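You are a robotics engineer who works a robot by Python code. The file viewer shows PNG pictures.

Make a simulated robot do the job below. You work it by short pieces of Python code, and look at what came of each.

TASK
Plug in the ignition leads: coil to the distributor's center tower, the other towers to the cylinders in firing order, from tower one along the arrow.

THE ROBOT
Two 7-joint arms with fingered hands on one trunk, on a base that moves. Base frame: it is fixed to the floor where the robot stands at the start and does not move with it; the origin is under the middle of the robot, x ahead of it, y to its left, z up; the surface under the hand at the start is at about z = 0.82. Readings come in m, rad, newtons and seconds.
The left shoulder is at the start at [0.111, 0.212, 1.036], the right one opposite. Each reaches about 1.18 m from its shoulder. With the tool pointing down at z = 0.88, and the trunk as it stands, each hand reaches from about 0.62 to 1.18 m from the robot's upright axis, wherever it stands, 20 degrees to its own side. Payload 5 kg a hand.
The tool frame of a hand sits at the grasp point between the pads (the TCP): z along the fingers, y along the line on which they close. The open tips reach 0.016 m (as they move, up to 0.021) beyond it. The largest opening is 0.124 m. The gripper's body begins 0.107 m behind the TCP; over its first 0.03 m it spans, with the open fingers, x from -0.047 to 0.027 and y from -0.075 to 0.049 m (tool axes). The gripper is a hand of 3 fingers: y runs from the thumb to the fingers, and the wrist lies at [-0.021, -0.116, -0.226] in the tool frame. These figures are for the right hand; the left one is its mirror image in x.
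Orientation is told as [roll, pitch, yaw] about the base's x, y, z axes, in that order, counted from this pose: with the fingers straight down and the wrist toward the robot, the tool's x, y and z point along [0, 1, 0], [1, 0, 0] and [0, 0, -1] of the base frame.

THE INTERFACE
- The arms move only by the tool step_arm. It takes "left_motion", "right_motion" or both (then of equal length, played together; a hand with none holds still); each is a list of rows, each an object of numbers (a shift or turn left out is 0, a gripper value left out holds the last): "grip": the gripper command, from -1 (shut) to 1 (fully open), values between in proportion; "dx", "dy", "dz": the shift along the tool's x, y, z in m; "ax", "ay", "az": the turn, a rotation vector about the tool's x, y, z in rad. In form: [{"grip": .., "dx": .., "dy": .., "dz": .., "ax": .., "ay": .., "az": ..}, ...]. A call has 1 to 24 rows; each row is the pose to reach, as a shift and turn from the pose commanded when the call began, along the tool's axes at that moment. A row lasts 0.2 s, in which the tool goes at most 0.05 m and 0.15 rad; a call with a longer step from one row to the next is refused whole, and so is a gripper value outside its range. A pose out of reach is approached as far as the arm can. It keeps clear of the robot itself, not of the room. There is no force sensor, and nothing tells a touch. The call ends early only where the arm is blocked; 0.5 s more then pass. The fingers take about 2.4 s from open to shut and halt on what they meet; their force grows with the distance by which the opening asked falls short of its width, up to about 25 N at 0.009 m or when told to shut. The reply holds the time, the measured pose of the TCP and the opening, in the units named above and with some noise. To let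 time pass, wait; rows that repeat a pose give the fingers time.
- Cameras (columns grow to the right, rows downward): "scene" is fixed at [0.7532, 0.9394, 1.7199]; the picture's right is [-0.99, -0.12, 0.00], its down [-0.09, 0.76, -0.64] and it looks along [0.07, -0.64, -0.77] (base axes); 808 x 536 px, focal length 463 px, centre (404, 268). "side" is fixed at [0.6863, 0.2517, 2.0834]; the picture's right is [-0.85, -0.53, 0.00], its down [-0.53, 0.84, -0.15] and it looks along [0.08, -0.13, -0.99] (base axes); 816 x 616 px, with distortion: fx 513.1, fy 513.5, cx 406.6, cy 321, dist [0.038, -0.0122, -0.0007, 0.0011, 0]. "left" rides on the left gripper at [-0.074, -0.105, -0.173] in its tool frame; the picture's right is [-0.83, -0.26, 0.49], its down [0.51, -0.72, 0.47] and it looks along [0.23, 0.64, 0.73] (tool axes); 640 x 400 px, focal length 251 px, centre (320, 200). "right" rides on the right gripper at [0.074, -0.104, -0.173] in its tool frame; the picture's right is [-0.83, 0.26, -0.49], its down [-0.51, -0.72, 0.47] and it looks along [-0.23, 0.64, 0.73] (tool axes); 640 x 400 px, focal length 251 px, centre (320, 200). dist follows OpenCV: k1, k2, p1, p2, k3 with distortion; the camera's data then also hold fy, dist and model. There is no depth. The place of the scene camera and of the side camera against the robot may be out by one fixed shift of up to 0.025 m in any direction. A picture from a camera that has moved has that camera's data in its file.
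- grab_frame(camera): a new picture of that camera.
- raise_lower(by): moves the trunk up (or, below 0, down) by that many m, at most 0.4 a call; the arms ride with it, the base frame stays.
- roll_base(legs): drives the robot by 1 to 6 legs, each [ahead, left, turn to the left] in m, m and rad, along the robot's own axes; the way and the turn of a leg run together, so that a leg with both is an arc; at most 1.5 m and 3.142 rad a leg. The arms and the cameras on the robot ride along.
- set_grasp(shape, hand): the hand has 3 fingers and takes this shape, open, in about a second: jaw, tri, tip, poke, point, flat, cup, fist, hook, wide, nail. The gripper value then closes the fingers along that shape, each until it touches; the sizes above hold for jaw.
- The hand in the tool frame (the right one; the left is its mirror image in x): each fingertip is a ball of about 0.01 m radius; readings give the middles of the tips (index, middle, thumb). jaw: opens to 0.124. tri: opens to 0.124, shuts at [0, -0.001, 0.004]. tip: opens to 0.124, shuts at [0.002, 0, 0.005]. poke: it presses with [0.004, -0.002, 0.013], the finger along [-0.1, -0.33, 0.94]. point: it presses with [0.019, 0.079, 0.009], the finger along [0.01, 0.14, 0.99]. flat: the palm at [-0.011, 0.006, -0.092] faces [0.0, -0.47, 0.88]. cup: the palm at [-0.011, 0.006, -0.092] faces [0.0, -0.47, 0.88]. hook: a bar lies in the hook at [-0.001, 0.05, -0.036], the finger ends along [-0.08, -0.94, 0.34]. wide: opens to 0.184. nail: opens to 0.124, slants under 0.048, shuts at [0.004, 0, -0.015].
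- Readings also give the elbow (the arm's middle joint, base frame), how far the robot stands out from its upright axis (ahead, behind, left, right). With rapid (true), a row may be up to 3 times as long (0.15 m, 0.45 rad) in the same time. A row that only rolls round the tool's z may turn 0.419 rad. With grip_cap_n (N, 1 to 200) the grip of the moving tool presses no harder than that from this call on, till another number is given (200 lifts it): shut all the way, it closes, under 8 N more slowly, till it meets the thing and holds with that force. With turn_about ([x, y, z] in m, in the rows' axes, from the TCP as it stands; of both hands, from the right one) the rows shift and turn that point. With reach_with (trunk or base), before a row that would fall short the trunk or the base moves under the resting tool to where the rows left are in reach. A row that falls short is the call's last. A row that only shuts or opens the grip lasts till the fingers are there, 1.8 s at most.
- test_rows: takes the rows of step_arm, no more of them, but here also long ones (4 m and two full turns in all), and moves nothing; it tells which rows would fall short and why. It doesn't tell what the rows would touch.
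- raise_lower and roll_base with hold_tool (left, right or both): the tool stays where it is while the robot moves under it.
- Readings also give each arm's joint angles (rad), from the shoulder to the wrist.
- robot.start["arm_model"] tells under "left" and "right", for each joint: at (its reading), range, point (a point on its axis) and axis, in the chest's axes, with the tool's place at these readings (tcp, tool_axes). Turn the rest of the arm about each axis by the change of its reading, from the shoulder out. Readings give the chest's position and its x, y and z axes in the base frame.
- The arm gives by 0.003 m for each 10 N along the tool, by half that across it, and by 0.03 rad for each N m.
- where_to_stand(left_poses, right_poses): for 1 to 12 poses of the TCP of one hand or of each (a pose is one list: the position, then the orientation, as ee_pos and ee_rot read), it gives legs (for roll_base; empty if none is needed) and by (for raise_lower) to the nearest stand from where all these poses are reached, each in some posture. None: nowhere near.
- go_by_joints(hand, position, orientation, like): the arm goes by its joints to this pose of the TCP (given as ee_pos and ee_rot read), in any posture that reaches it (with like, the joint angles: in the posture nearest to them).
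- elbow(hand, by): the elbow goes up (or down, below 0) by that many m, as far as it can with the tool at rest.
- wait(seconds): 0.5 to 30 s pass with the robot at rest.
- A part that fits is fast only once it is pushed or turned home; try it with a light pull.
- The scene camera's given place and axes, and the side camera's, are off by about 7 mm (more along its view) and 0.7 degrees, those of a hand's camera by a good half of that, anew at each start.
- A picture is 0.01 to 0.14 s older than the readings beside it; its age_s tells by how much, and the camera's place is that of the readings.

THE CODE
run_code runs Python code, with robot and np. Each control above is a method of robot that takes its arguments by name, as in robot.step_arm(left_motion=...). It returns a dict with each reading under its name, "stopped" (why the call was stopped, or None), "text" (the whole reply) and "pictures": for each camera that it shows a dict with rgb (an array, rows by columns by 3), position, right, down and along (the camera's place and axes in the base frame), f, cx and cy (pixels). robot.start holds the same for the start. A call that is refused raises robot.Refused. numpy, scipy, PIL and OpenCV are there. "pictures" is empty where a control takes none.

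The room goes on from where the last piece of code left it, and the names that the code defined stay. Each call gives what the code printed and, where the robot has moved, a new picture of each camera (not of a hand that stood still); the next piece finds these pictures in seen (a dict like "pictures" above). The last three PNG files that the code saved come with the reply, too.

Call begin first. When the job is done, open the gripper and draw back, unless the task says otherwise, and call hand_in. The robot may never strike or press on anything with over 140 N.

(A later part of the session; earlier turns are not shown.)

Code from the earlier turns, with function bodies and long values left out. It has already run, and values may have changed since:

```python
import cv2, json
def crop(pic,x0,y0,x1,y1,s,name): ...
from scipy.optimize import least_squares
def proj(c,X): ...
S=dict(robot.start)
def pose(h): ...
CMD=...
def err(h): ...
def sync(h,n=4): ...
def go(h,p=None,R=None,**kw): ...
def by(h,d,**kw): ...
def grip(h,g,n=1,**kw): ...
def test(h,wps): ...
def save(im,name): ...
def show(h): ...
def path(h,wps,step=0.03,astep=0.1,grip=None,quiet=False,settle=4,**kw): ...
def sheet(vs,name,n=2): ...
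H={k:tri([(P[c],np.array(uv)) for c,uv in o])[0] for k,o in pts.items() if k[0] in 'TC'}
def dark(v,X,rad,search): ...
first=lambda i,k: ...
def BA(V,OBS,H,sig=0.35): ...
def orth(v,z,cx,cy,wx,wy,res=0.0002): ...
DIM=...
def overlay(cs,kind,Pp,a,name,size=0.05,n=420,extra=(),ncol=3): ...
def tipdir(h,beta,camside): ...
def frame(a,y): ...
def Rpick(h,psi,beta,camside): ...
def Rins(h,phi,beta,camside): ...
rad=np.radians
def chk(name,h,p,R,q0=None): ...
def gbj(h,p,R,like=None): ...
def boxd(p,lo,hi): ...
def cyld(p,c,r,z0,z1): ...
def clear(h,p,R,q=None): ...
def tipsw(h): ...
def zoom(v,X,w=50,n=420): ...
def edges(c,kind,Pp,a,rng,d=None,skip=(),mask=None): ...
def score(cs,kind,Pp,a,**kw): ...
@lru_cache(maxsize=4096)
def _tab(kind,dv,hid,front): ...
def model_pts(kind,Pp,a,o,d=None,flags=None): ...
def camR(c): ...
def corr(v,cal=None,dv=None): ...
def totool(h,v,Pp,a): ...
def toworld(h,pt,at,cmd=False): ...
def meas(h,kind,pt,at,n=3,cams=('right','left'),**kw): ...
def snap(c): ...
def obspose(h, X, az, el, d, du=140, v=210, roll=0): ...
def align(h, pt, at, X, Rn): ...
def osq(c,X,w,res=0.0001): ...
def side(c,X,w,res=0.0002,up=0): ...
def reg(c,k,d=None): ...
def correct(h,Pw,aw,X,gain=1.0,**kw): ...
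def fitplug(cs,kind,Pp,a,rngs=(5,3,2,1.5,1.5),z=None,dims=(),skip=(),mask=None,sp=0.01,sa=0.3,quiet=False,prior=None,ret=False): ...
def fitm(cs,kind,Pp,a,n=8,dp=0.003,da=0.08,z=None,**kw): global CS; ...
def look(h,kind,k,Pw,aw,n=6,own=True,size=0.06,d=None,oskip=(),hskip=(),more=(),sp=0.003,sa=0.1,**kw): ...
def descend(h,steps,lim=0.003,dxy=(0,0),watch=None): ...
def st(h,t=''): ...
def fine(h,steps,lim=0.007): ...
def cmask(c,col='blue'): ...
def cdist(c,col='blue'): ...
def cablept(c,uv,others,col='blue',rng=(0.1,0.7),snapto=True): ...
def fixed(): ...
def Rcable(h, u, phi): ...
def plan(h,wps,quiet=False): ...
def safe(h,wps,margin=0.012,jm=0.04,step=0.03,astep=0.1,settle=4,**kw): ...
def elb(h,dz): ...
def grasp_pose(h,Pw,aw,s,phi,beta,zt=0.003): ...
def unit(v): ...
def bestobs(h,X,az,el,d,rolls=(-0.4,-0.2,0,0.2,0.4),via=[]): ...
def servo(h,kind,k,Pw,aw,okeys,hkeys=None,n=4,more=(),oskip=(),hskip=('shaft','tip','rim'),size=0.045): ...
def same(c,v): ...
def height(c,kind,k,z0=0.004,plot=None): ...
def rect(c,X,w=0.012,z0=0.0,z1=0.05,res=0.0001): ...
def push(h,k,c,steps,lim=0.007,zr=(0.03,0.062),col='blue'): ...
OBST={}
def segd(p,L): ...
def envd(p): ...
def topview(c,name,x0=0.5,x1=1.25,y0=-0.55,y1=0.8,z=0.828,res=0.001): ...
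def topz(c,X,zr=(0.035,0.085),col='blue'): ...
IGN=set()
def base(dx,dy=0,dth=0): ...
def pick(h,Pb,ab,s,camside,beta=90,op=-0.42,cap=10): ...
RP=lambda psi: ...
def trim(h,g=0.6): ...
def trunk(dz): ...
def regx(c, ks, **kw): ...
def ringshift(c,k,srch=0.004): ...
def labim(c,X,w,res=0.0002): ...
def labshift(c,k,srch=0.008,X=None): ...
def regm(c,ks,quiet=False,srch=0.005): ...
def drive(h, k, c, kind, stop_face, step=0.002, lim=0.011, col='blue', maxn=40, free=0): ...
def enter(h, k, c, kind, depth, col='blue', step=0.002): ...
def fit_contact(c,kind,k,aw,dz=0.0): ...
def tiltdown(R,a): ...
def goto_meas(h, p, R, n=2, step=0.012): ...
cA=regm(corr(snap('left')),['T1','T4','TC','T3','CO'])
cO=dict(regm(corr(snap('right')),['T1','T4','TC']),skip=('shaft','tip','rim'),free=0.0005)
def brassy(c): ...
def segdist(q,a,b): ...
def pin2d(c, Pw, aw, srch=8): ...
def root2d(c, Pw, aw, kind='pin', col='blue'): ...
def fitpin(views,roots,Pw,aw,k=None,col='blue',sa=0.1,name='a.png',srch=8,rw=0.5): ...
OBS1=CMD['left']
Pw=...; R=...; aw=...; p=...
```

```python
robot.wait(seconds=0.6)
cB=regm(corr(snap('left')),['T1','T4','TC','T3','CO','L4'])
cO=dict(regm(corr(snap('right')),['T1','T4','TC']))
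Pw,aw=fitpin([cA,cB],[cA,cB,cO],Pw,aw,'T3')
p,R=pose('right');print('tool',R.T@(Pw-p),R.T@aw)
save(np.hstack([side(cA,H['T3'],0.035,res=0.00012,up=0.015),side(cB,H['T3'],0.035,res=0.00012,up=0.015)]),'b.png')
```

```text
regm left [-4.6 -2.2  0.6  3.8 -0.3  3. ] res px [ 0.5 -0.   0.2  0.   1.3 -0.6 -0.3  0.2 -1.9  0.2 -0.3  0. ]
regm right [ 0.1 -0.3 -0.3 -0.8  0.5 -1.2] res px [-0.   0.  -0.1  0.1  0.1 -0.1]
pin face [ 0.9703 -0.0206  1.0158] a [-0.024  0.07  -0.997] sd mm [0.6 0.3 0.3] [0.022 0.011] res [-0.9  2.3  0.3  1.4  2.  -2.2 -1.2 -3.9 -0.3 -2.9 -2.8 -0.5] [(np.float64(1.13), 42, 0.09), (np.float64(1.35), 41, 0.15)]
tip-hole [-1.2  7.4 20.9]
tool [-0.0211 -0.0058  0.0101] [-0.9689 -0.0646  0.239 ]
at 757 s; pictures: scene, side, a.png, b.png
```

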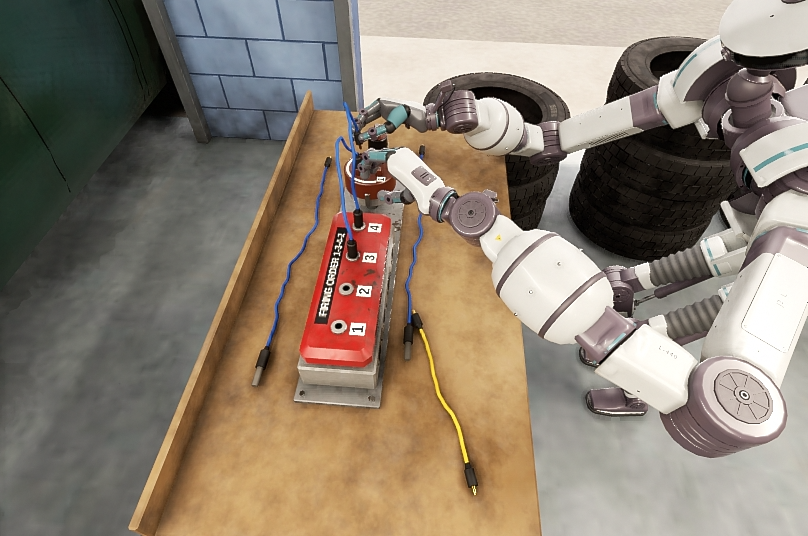

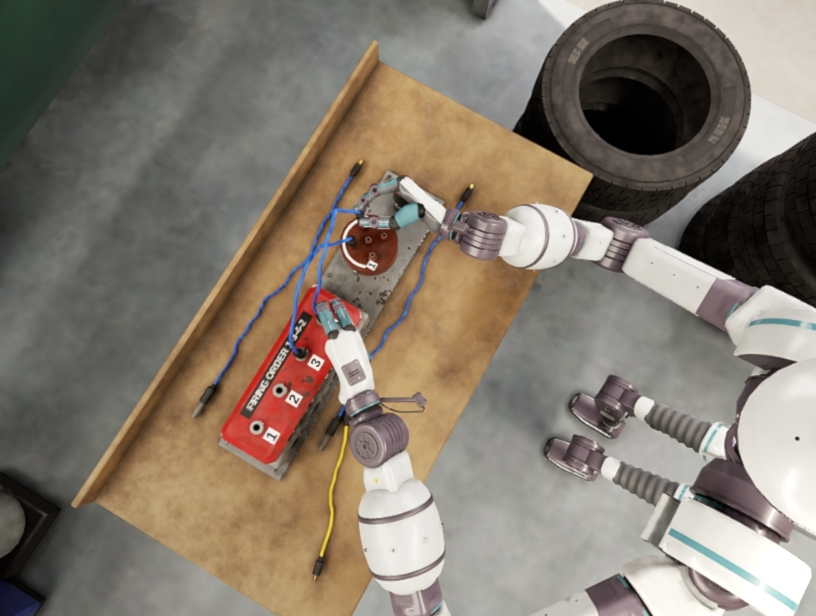

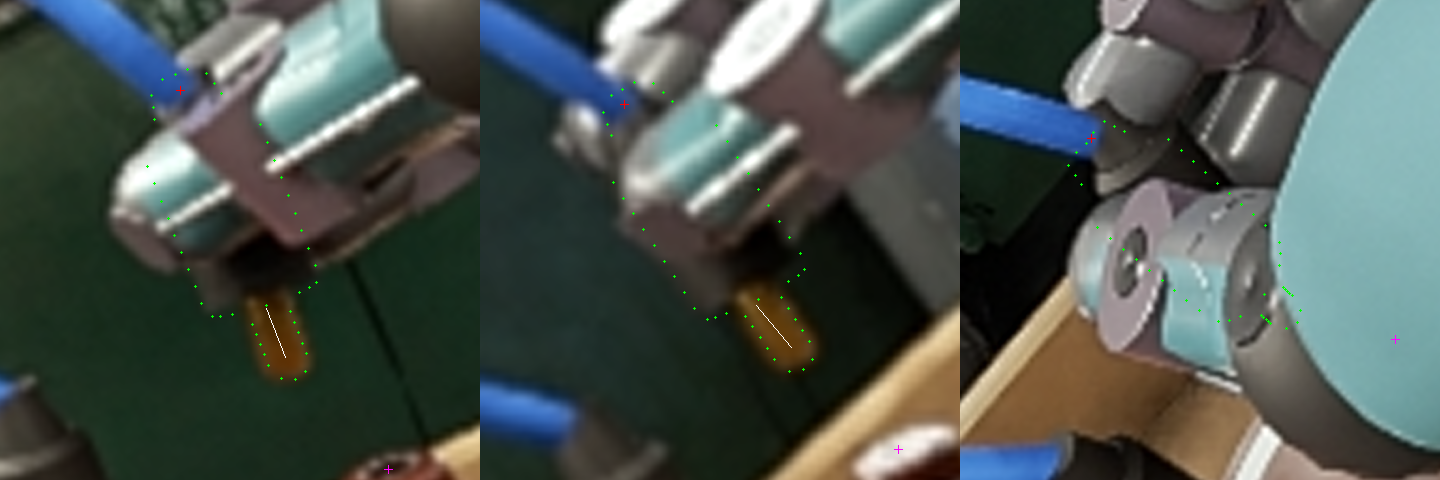

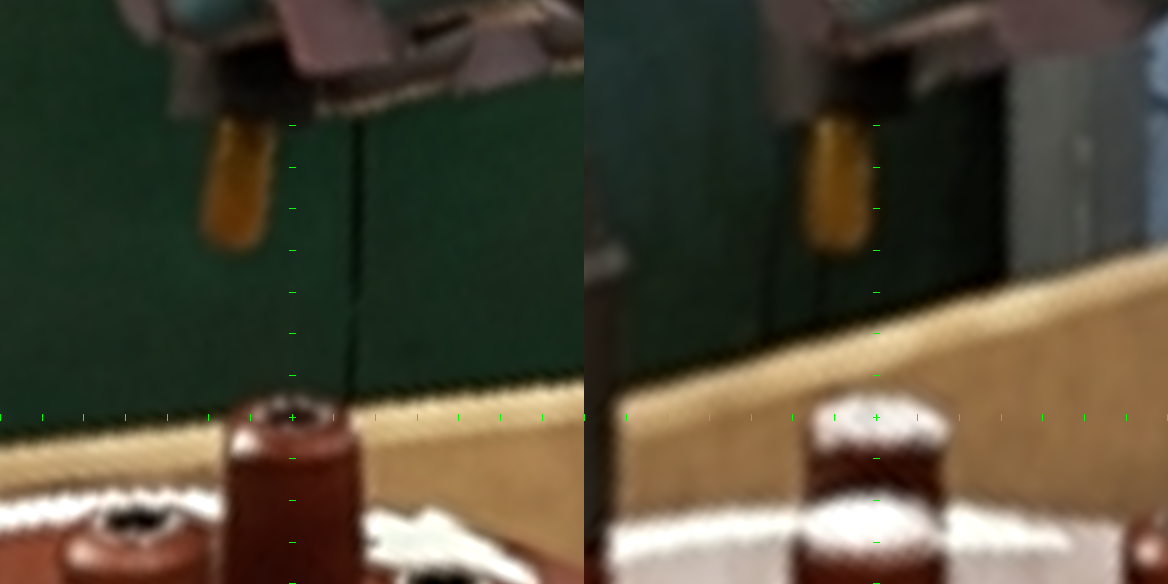

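```python
p,R=pose('right');aw=R@unit([-0.96,-0.165,0.22]);print(aw)
Pw=H['T3']+[-0.00135,0.0078,0.0205]-aw*0.015
Pw,aw=correct('right',Pw,aw,H['T3']+[0,0,0.021])
robot.wait(seconds=0.5)
cB=same(cB,snap('left'))
p,R=OBS1;safe('left',[(p,R)]);robot.wait(seconds=0.5)
cA=regm(corr(snap('left')),['T1','T4','TC','CO'])
cO=dict(regm(corr(snap('right')),['T1','T4','TC']))
Pw,aw=fitpin([cA,cB],[cO],Pw,aw,'T3',rw=1.0)
save(np.hstack([side(cA,H['T3'],0.035,res=0.00012,up=0.015),side(cB,H['T3'],0.035,res=0.00012,up=0.015)]),'b.png')
```

```text
[-0.1091  0.1267 -0.9859]
right at [ 0.9685 -0.0302  1.0236] err mm [2.1 2.2 1.2] rad [ 0.002 -0.002 -0.006] gap 0.0076 q [1.323, 0.37, -0.607, 1.772, -0.086, -0.873, 2.014]
plan left ikerr 0.0000 limit (0.47, 4) q [ 1.69  0.78 -1.08  2.05  0.01 -1.16  1.31] [(0.03, 'tips', 'cableD'), (0.032, 'fingers', 'cableD')]
left at [0.887  0.1125 1.0354] err mm [1.4 0.1 1.9] rad [-0.002  0.002 -0.006] gap 0.0348 q [1.67, 0.78, -1.058, 2.046, 0.016, -1.148, 1.293]
regm left [ 2.1 -3.6 -1.4 -2.4  0.8  9.9] res px [-0.5  0.1  0.8 -0.1  0.3 -0.1 -0.3  0. ]
regm right [-0.   0.8  0.   0.7  0.   0.7] res px [ 0. -0. -0.  0. -0.  0.]
pin face [ 0.9709 -0.0256  1.0016] a [ 0.119 -0.037 -0.992] sd mm [0.6 0.3 0.4] [0.042 0.023] res [-0.5 -3.  -0.7  0.   4.3 -0.4 -1.6 -0.7] [(np.float64(1.15), 35, 0.12), (np.float64(1.34), 34, 0.27)]
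tip-hole [1.5 0.8 6.8]
at 762 s; pictures: scene, right, left, side, a.png, b.png
```

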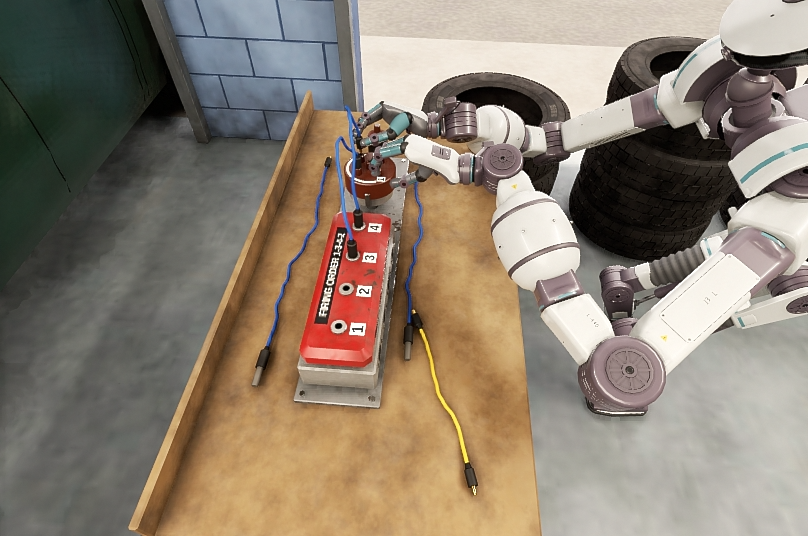

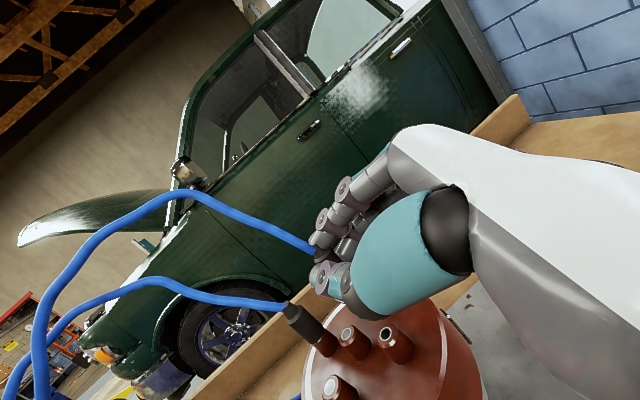

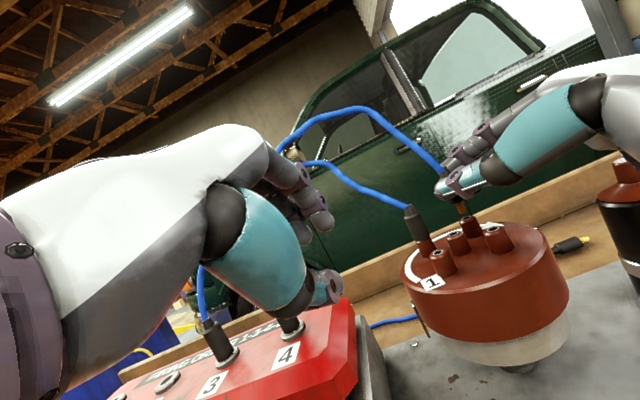

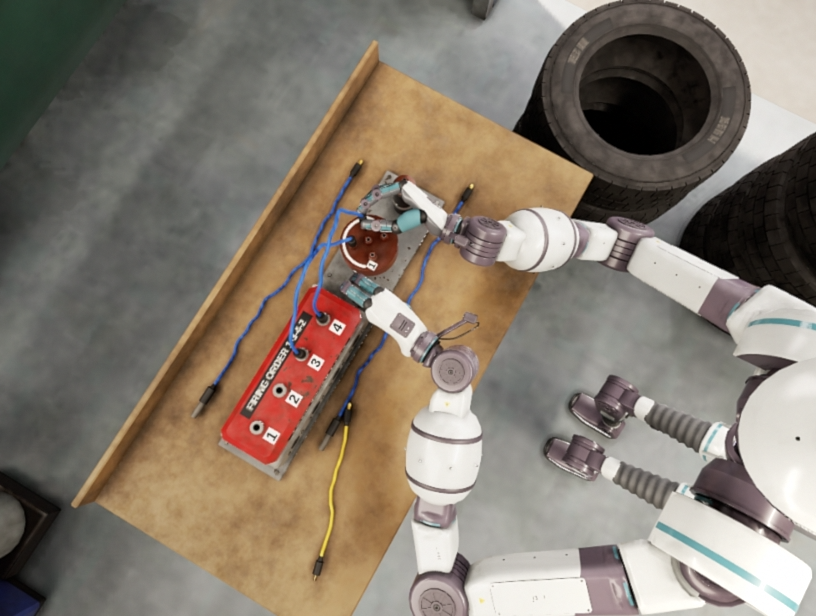

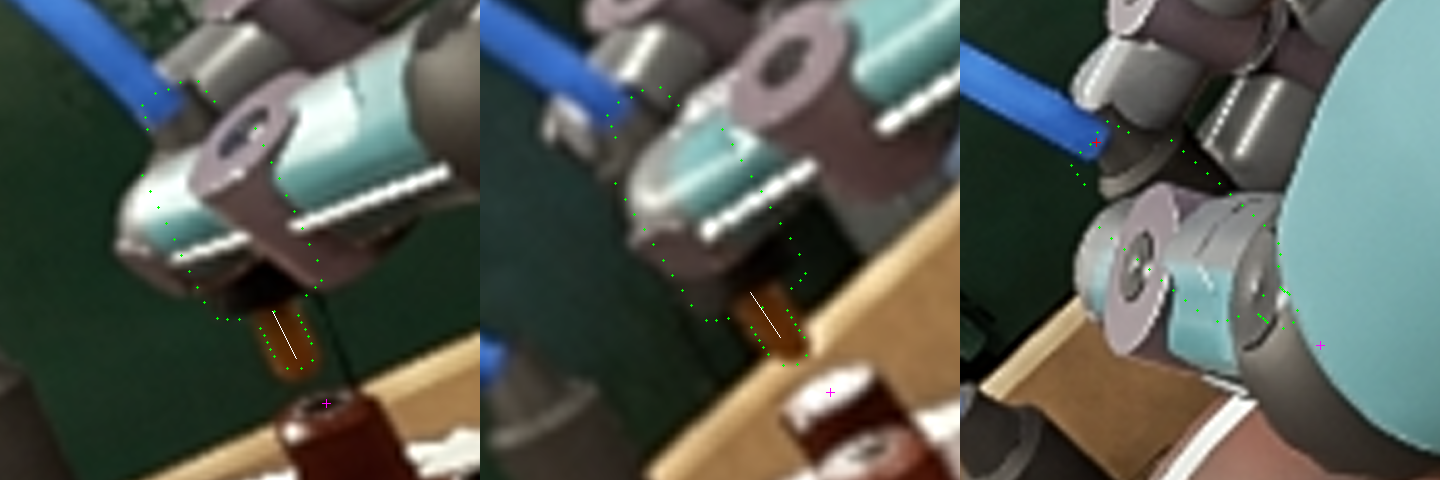

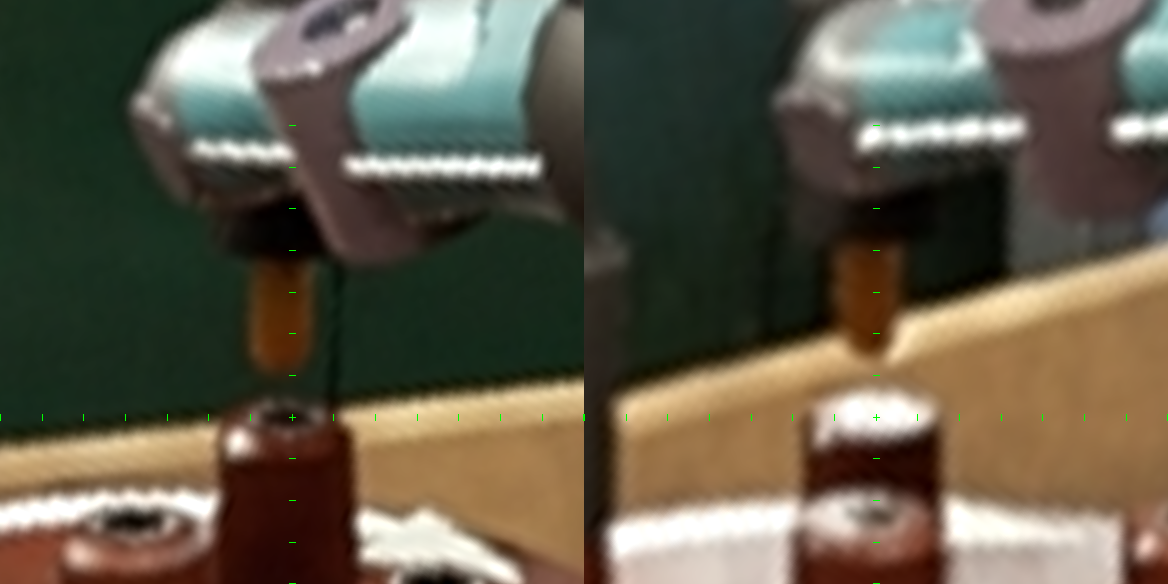

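```python
cA=regm(corr(snap('left')),['T1','T4','TC'])
by('right',[-0.0004,-0.0007,-0.002],step=0.003)
im1=side(same(cA,snap('left')),H['T3'],0.035,res=0.00012,up=0.015)
f=enter('right','T3',cA,'pin',4)
save(np.hstack([im1,side(same(cA,snap('left')),H['T3'],0.035,res=0.00012,up=0.015)]),'b.png')
```

```text
regm left [-0.9 -0.6  0.3 -0.5  0.9 -0.8] res px [-0.  -0.   0.1 -0.1 -0.1  0.2]
right at [ 0.9669 -0.0312  1.0218] err mm [0.9 1.9 1.4] rad [ 0.002 -0.002 -0.006] gap 0.0076 q [1.318, 0.37, -0.607, 1.773, -0.089, -0.869, 2.014]
cmd 1.0184 z 1.0213 [1.3 1.8 2.9] [ 0.002 -0.002 -0.006] face 14.4 gap 0.0076
at 764 s; pictures: scene, right, side, b.png
```

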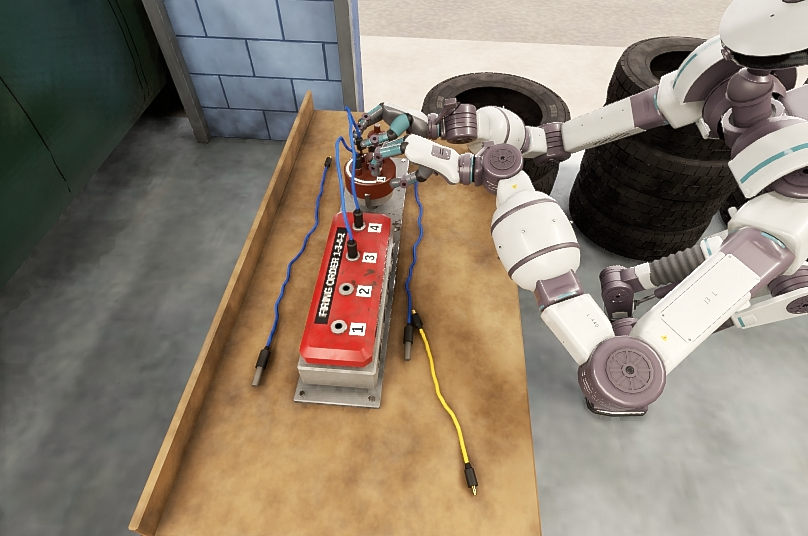

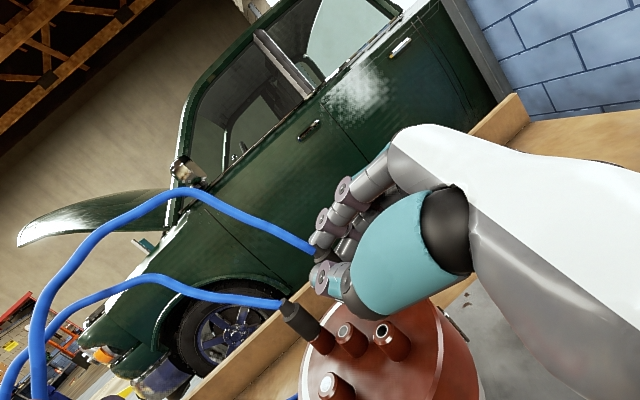

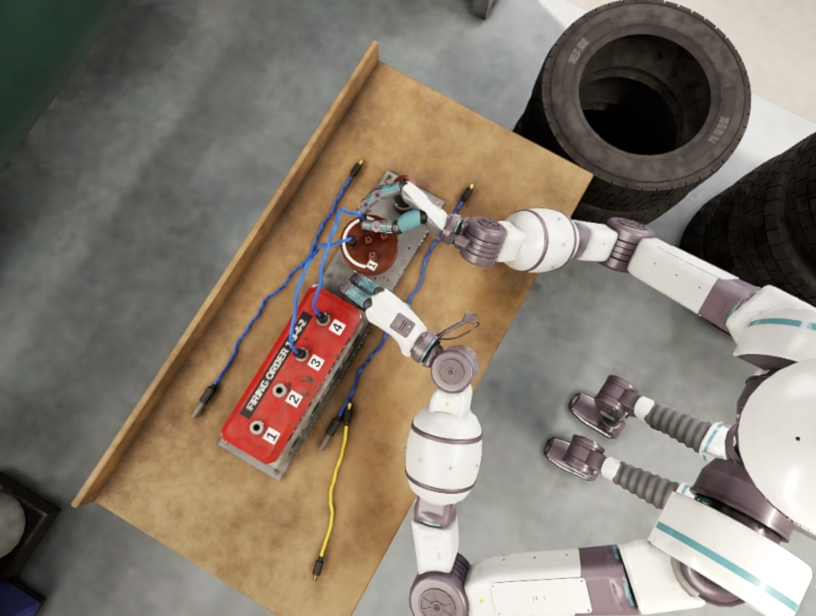

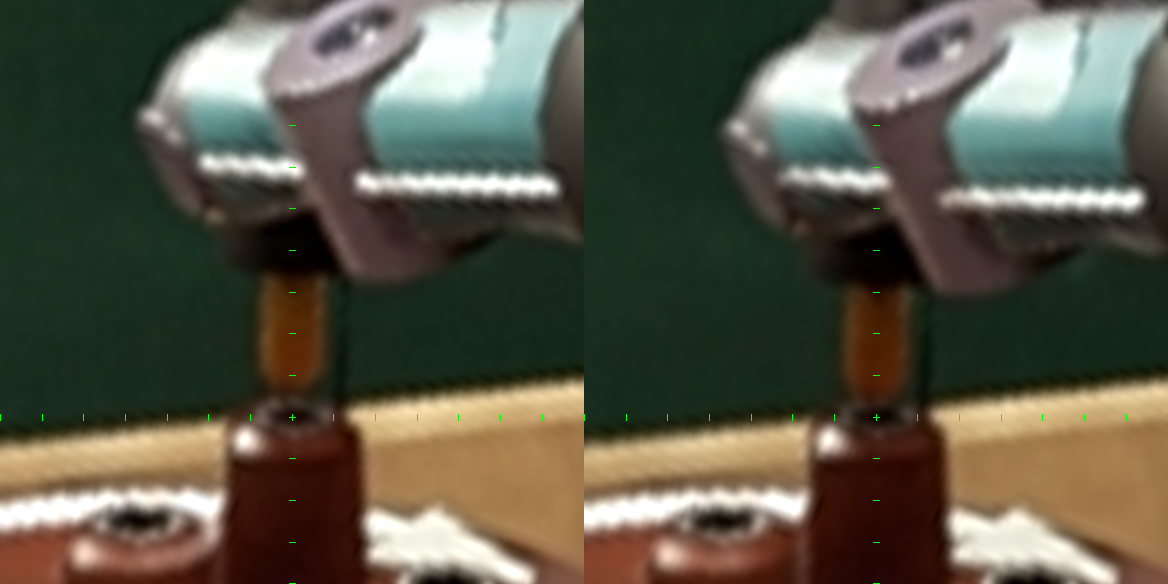

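```python
f=drive('right','T3',cA,'pin',8,step=0.002,lim=0.0038,maxn=5)
save(side(same(cA,snap('left')),H['T3'],0.035,res=0.00012,up=0.015),'b.png')
```

```text
cmd 1.0164 z 1.0190 [1.  2.9 2.6] [ 0.003 -0.    -0.006] face 11.7 gap 0.0076
cmd 1.0144 z 1.0157 [-1.4  2.   1.3] [ 0.002 -0.002 -0.006] face 10.4 gap 0.0077
cmd 1.0124 z 1.0160 [-1.  -0.6  3.6] [ 0.004 -0.004 -0.004] face 9.9 gap 0.0076
cmd 1.0104 z 1.0158 [-0.8 -0.6  5.4] [ 0.004 -0.004 -0.004] face 9.7 gap 0.0076
at 768 s; pictures: scene, right, side, b.png
```

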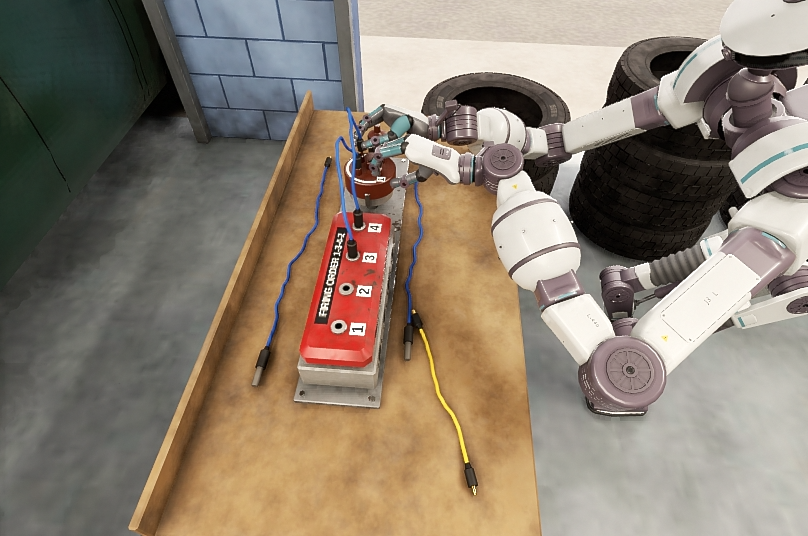

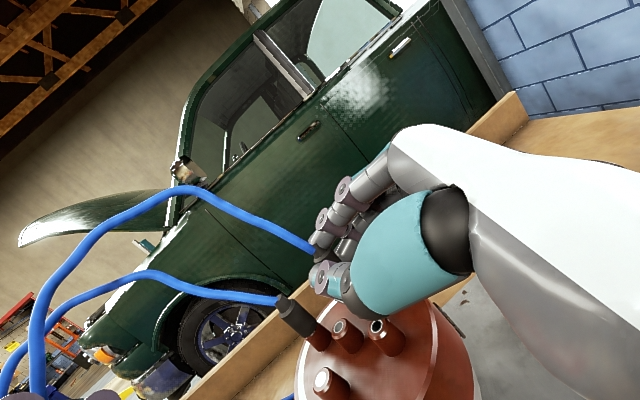

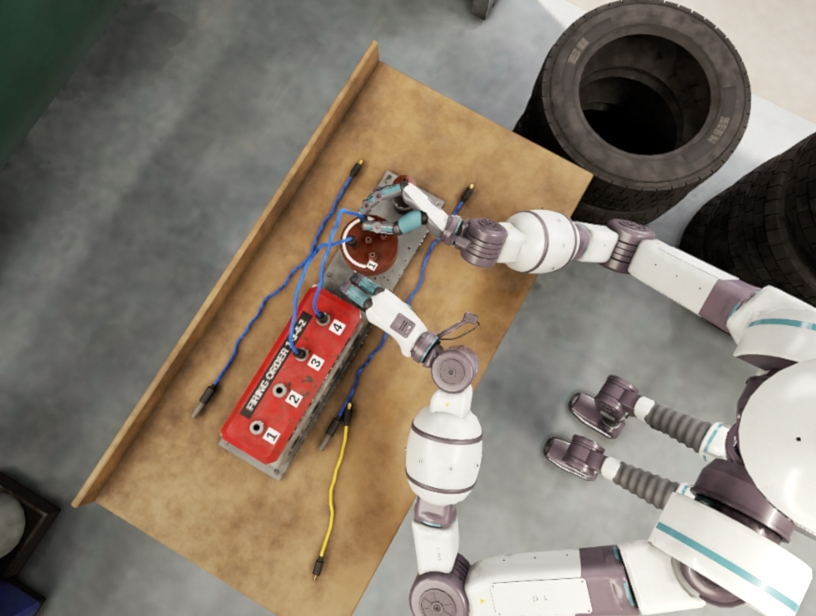

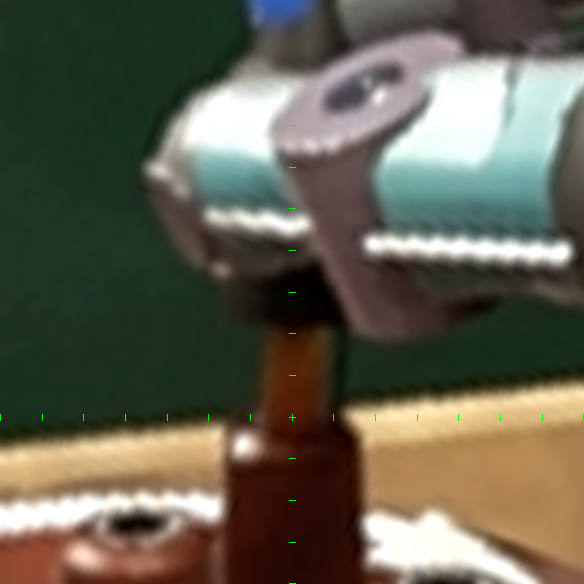

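```python
f=drive('right','T3',cA,'pin',-1.5,step=0.0015,lim=0.009,maxn=14)
save(side(same(cA,snap('left')),H['T3'],0.035,res=0.00012,up=0.015),'b.png')
```

```text
cmd 1.0089 z 1.0154 [0.6 0.6 6.5] [ 0.002 -0.006 -0.005] face 9.3 gap 0.0071
cmd 1.0074 z 1.0156 [-0.4 -0.7  8.2] [ 0.004 -0.008 -0.005] face 8.9 gap 0.0071
cmd 1.0059 z 1.0153 [-0.5 -0.9  9.4] [ 0.005 -0.01  -0.003] face 8.7 gap 0.007
at 770 s; pictures: scene, side, b.png
```

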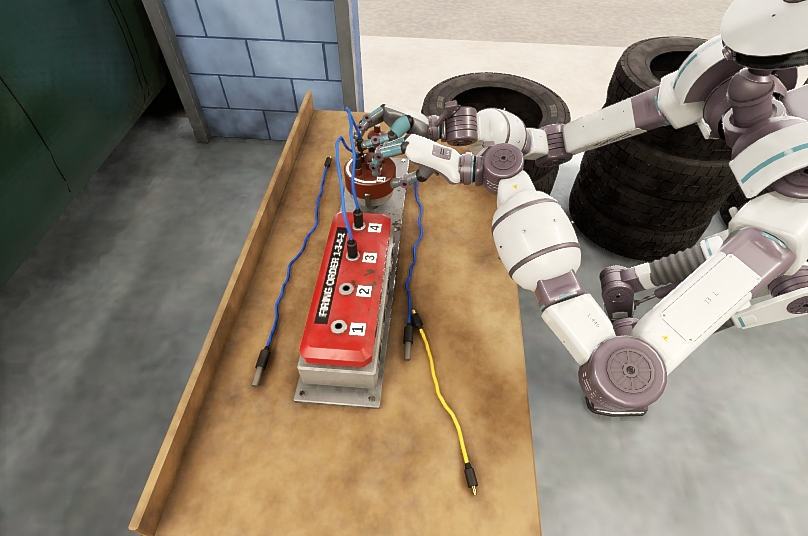

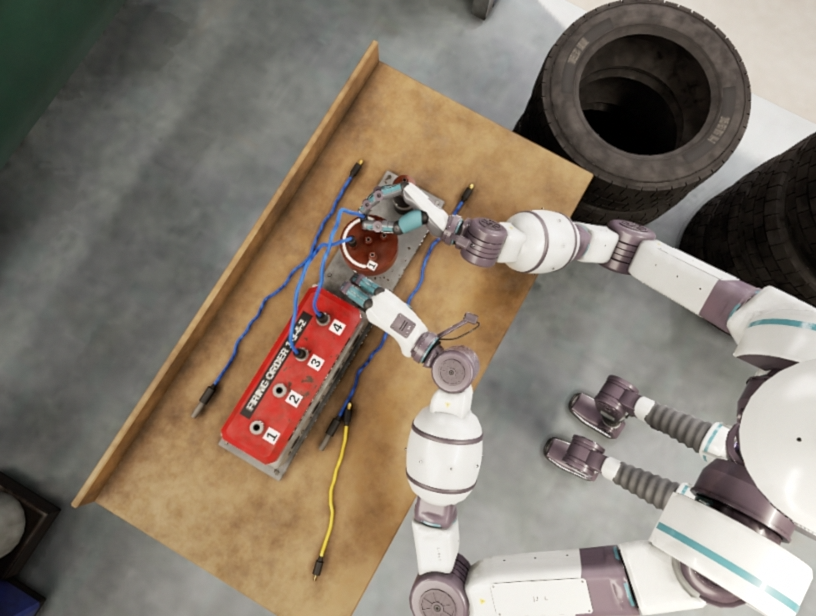

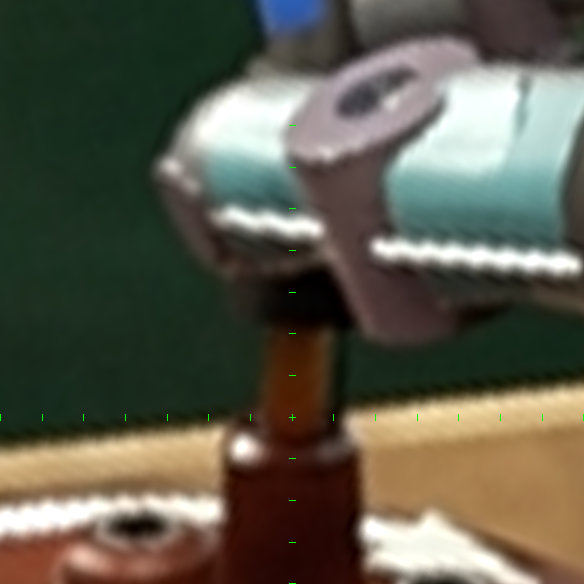

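```python
by('right',[0,0,0.0065],step=0.003)
im1=side(same(cA,snap('left')),H['T3'],0.025,res=0.0001,up=0.008)
p,R=obspose('left',H['T3']+[0,0,0.01],rad(141),rad(12),0.37,roll=0.0)
if safe('left',[(p,R)]):
    robot.wait(seconds=0.5)
    cB=regm(corr(snap('left')),['T1','T4','TC'])
    save(np.hstack([im1,side(cB,H['T3'],0.025,res=0.0001,up=0.008)]),'b.png')
```

```text
right at [ 0.9667 -0.033   1.0154] err mm [0.7 0.1 3. ] rad [ 0.003 -0.003 -0.004] gap 0.007 q [1.302, 0.367, -0.599, 1.772, -0.096, -0.857, 2.012]
plan left ikerr 0.0000 limit (0.53, 4) q [ 1.74  1.02 -1.13  1.9   0.17 -0.34  1.15] [(0.019, 'tips', 'cableD'), (0.027, 'fingers', 'cableD')]
left at [0.9018 0.1717 1.0537] err mm [-0.9  1.5  1.8] rad [ 0.002 -0.    -0.002] gap 0.0348 q [1.738, 1.026, -1.126, 1.897, 0.215, -0.337, 1.115]
regm left [-0.5  0.4 -0.  -3.6  0.8  7. ] res px [ 1.4 -0.  -0.  -0.6 -2.4  1.1]
at 774 s; pictures: scene, left, side, b.png
```

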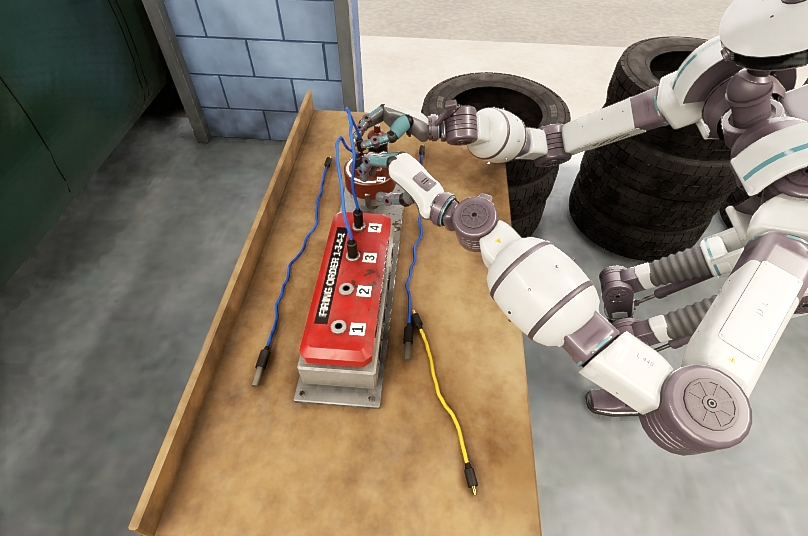

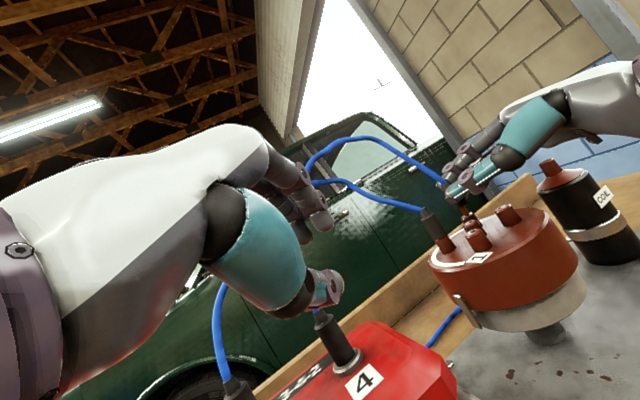

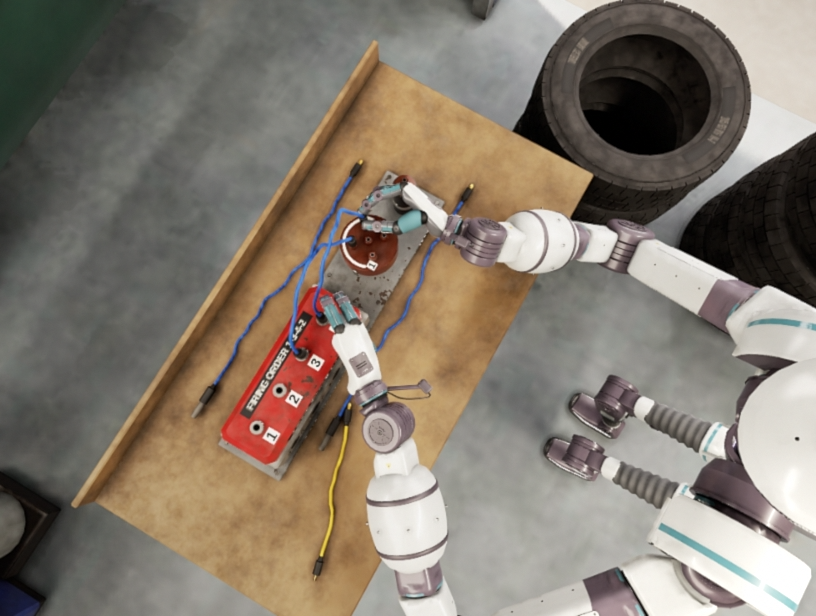

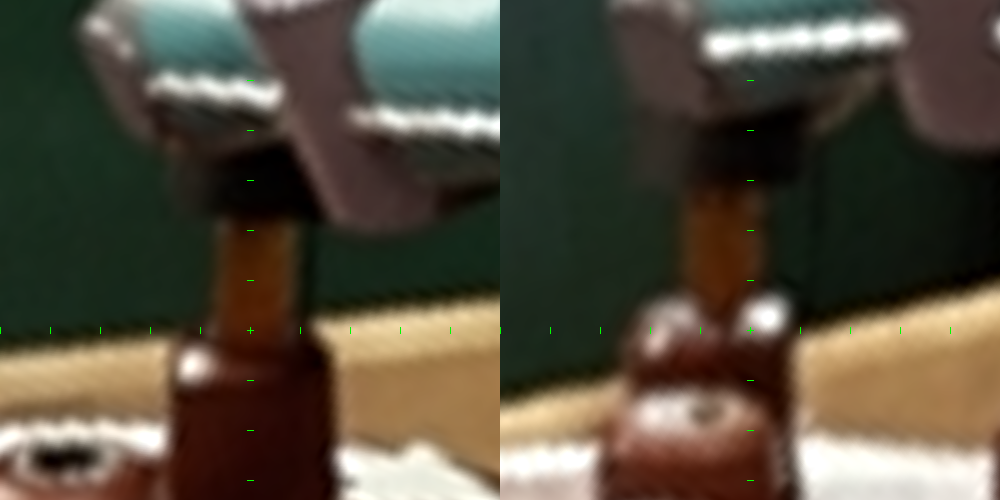

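```python
ims=[]
for dxy in([0.0012,0.0006,0],[0.001,0.0004,0],[0,0,-0.002]):
    by('right',dxy,step=0.003,quiet=True);e=err('right');c=same(cB,snap('left'))
    print(pose('right')[0],np.round(e[0]*1000,1),'top',topz(c,H['T3'],(0.035,0.065)))
    ims.append(side(c,H['T3'],0.025,res=0.0001,up=0.008))
save(np.hstack(ims),'b.png')
```

```text
[ 0.9677 -0.0339  1.0157] [ 0.5 -1.4  3.3] top 65.0
[ 0.9676 -0.0325  1.0159] [-0.6 -0.4  3.5] top 65.0
[ 0.9677 -0.0324  1.0138] [-0.5 -0.3  3.4] top 65.0
at 778 s; pictures: scene, side, b.png
```

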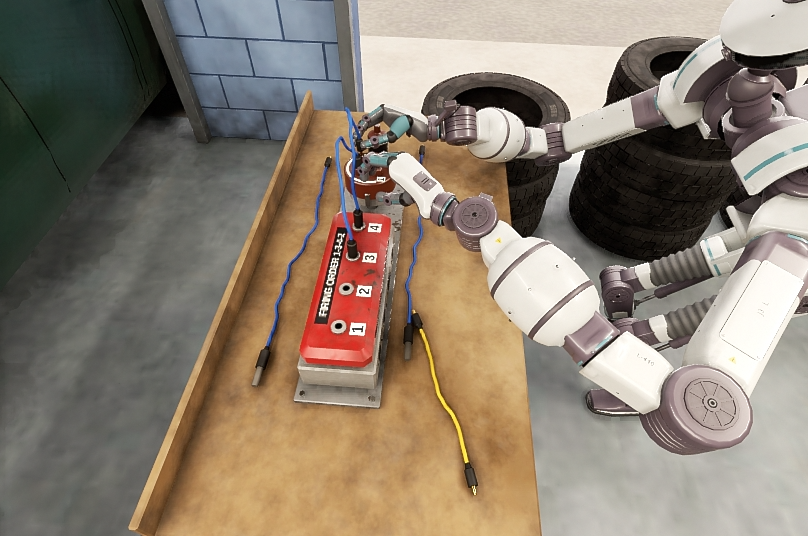

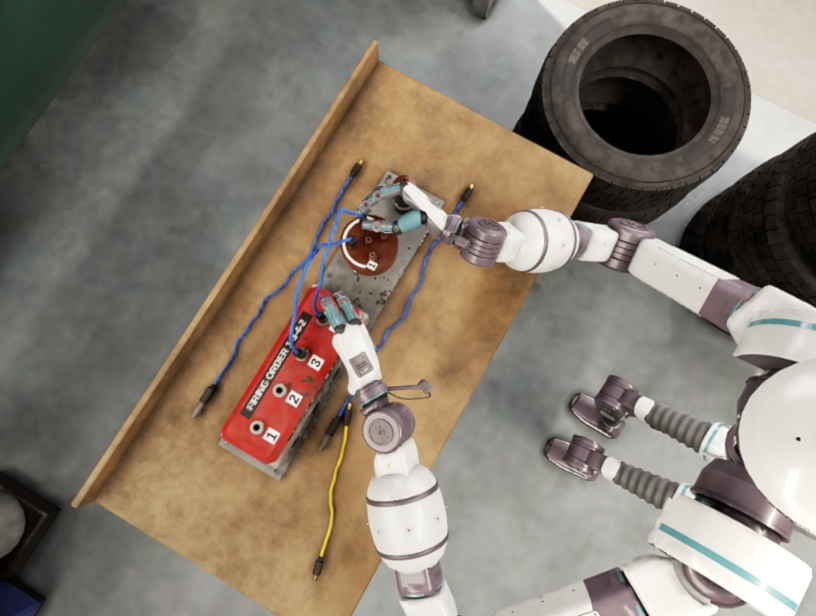

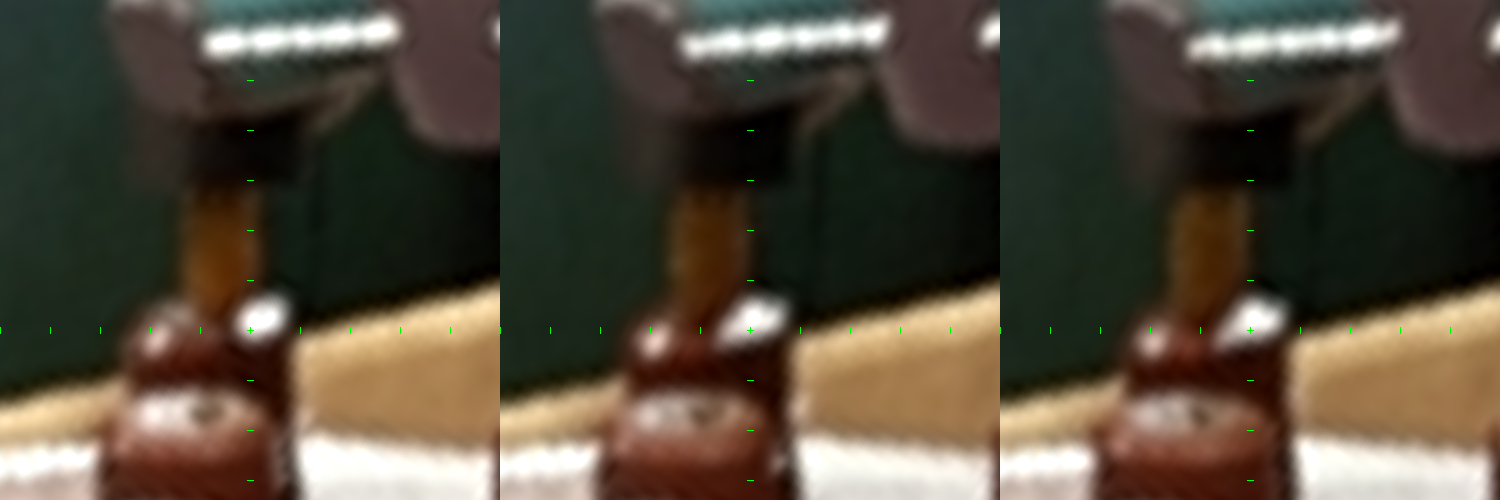

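```python
p,R=OBS1;safe('left',[(p,R)]);robot.wait(seconds=0.5)
cA=regm(corr(snap('left')),['T1','T4','TC'])
im1=side(cA,H['T3'],0.025,res=0.0001,up=0.008)
f=drive('right','T3',cA,'pin',-1.5,step=0.0015,lim=0.0098,maxn=14)
save(np.hstack([im1,side(same(cA,snap('left')),H['T3'],0.025,res=0.0001,up=0.008)]),'b.png')
```

```text
plan left ikerr 0.0000 limit (0.47, 4) q [ 1.67  0.77 -1.06  2.04  0.   -1.15  1.29] [(0.025, 'tips', 'cableD'), (0.027, 'fingers', 'cableD')]
left at [0.8824 0.1119 1.0357] err mm [-3.2 -0.5  2.2] rad [-0.002 -0.006  0.   ] gap 0.0348 q [1.663, 0.778, -1.054, 2.053, 0.002, -1.154, 1.295]
regm left [-0.5 -0.7  0.1 -1.9  0.8 -0.3] res px [ 0.   0.   0.  -0.2 -0.1  0.2]
cmd 1.0089 z 1.0137 [-0.5 -0.4  4.8] [ 0.003 -0.006 -0.005] face 9.9 gap 0.007
cmd 1.0074 z 1.0141 [-0.2 -2.1  6.7] [ 0.004 -0.008 -0.006] face 9.4 gap 0.0069
cmd 1.0059 z 1.0137 [-0.  -2.4  7.8] [ 0.005 -0.009 -0.005] face 9.1 gap 0.0069
cmd 1.0044 z 1.0120 [ 0.7 -2.6  7.6] [ 0.006 -0.01  -0.003] face 8.7 gap 0.0068
cmd 1.0029 z 1.0119 [ 0.4 -2.5  9. ] [ 0.008 -0.01  -0.005] face 8.7 gap 0.0068
cmd 1.0014 z 1.0115 [ 0.4 -2.7 10.1] [ 0.005 -0.015 -0.007] face 8.3 gap 0.0068
at 786 s; pictures: scene, left, side, b.png
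```

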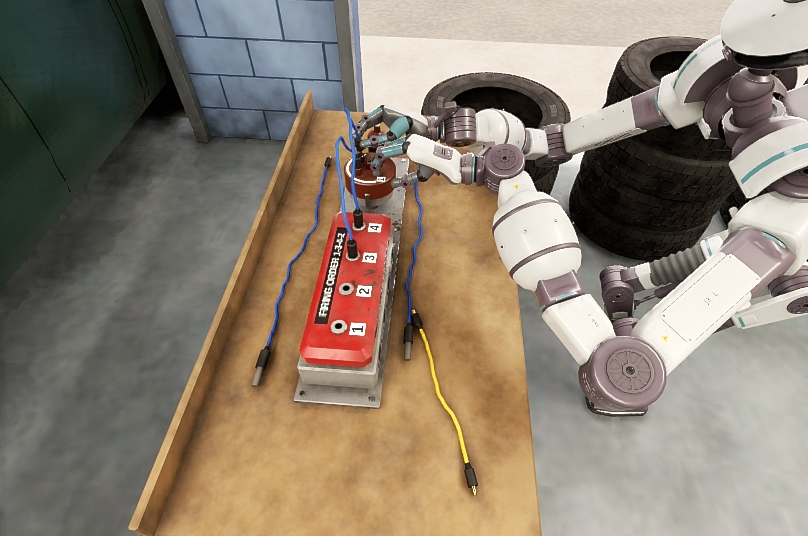

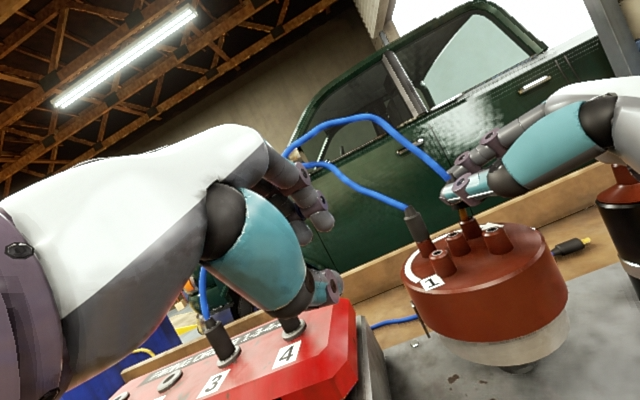

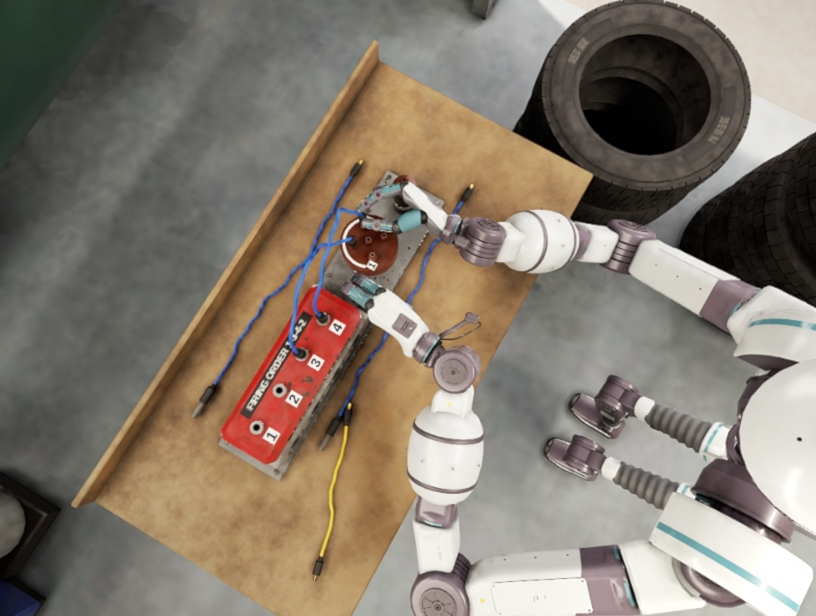

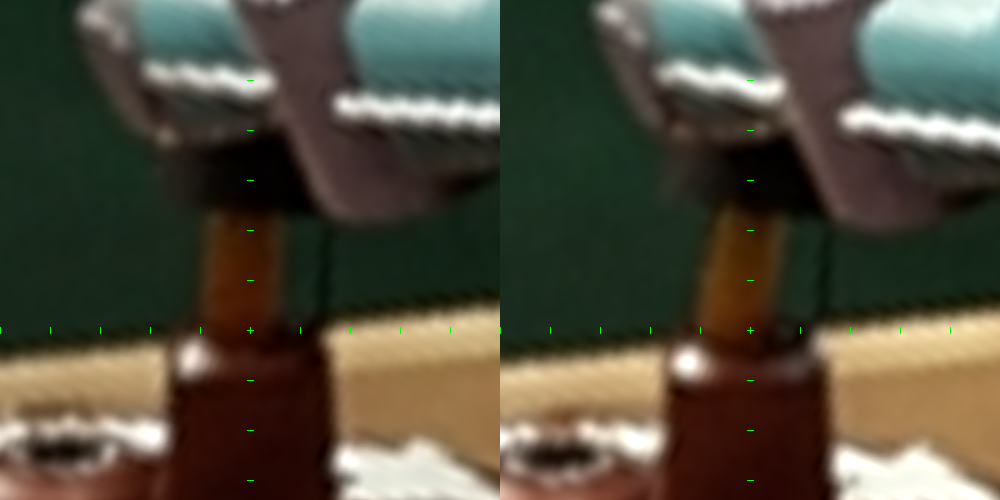

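```python
by('right',[0,0,0.019],step=0.004)
robot.wait(seconds=0.5)
cA=regm(corr(snap('left')),['T1','T4','TC','T3'])
print(S['right_fingertips'])
save(np.hstack([side(cA,H['T2'],0.04,res=0.00012,up=0.025),side(cA,H['T3'],0.04,res=0.00012,up=0.025)]),'b.png')
cO=regm(corr(snap('right')),['T1','T4','TC'])
p,R=pose('right');uv=proj(cO,p+R@np.array([0.01,0,0.003]));print(uv)
crop(cO,int(uv[0])-40,int(uv[1])-40,int(uv[0])+40,int(uv[1])+40,9,'a.png')
```

```text
right at [ 0.9704 -0.0335  1.0241] err mm [ 2.2 -1.4  3.7] rad [ 0.003 -0.001 -0.005] gap 0.0043 q [1.319, 0.367, -0.599, 1.768, -0.082, -0.867, 2.004]
regm left [-1.3 -0.7  0.3 -1.1  1.1 -2. ] res px [-0.2  0.   0.1 -0.2  0.2  0.2 -0.1 -0. ]
[[0.0117, 0.0128, 0.0057], [-0.0127, 0.0125, 0.0059], [0.0037, -0.014, 0.0026]]
regm right [ 14.3   3.8 -15.4   7.9  -0.8  -0.8] res px [ 0.2 -3.6  0.3  0.2 -3.5  0.7]
[312.4862 245.0182]
at 790 s; pictures: scene, right, side, b.png, a.png
```

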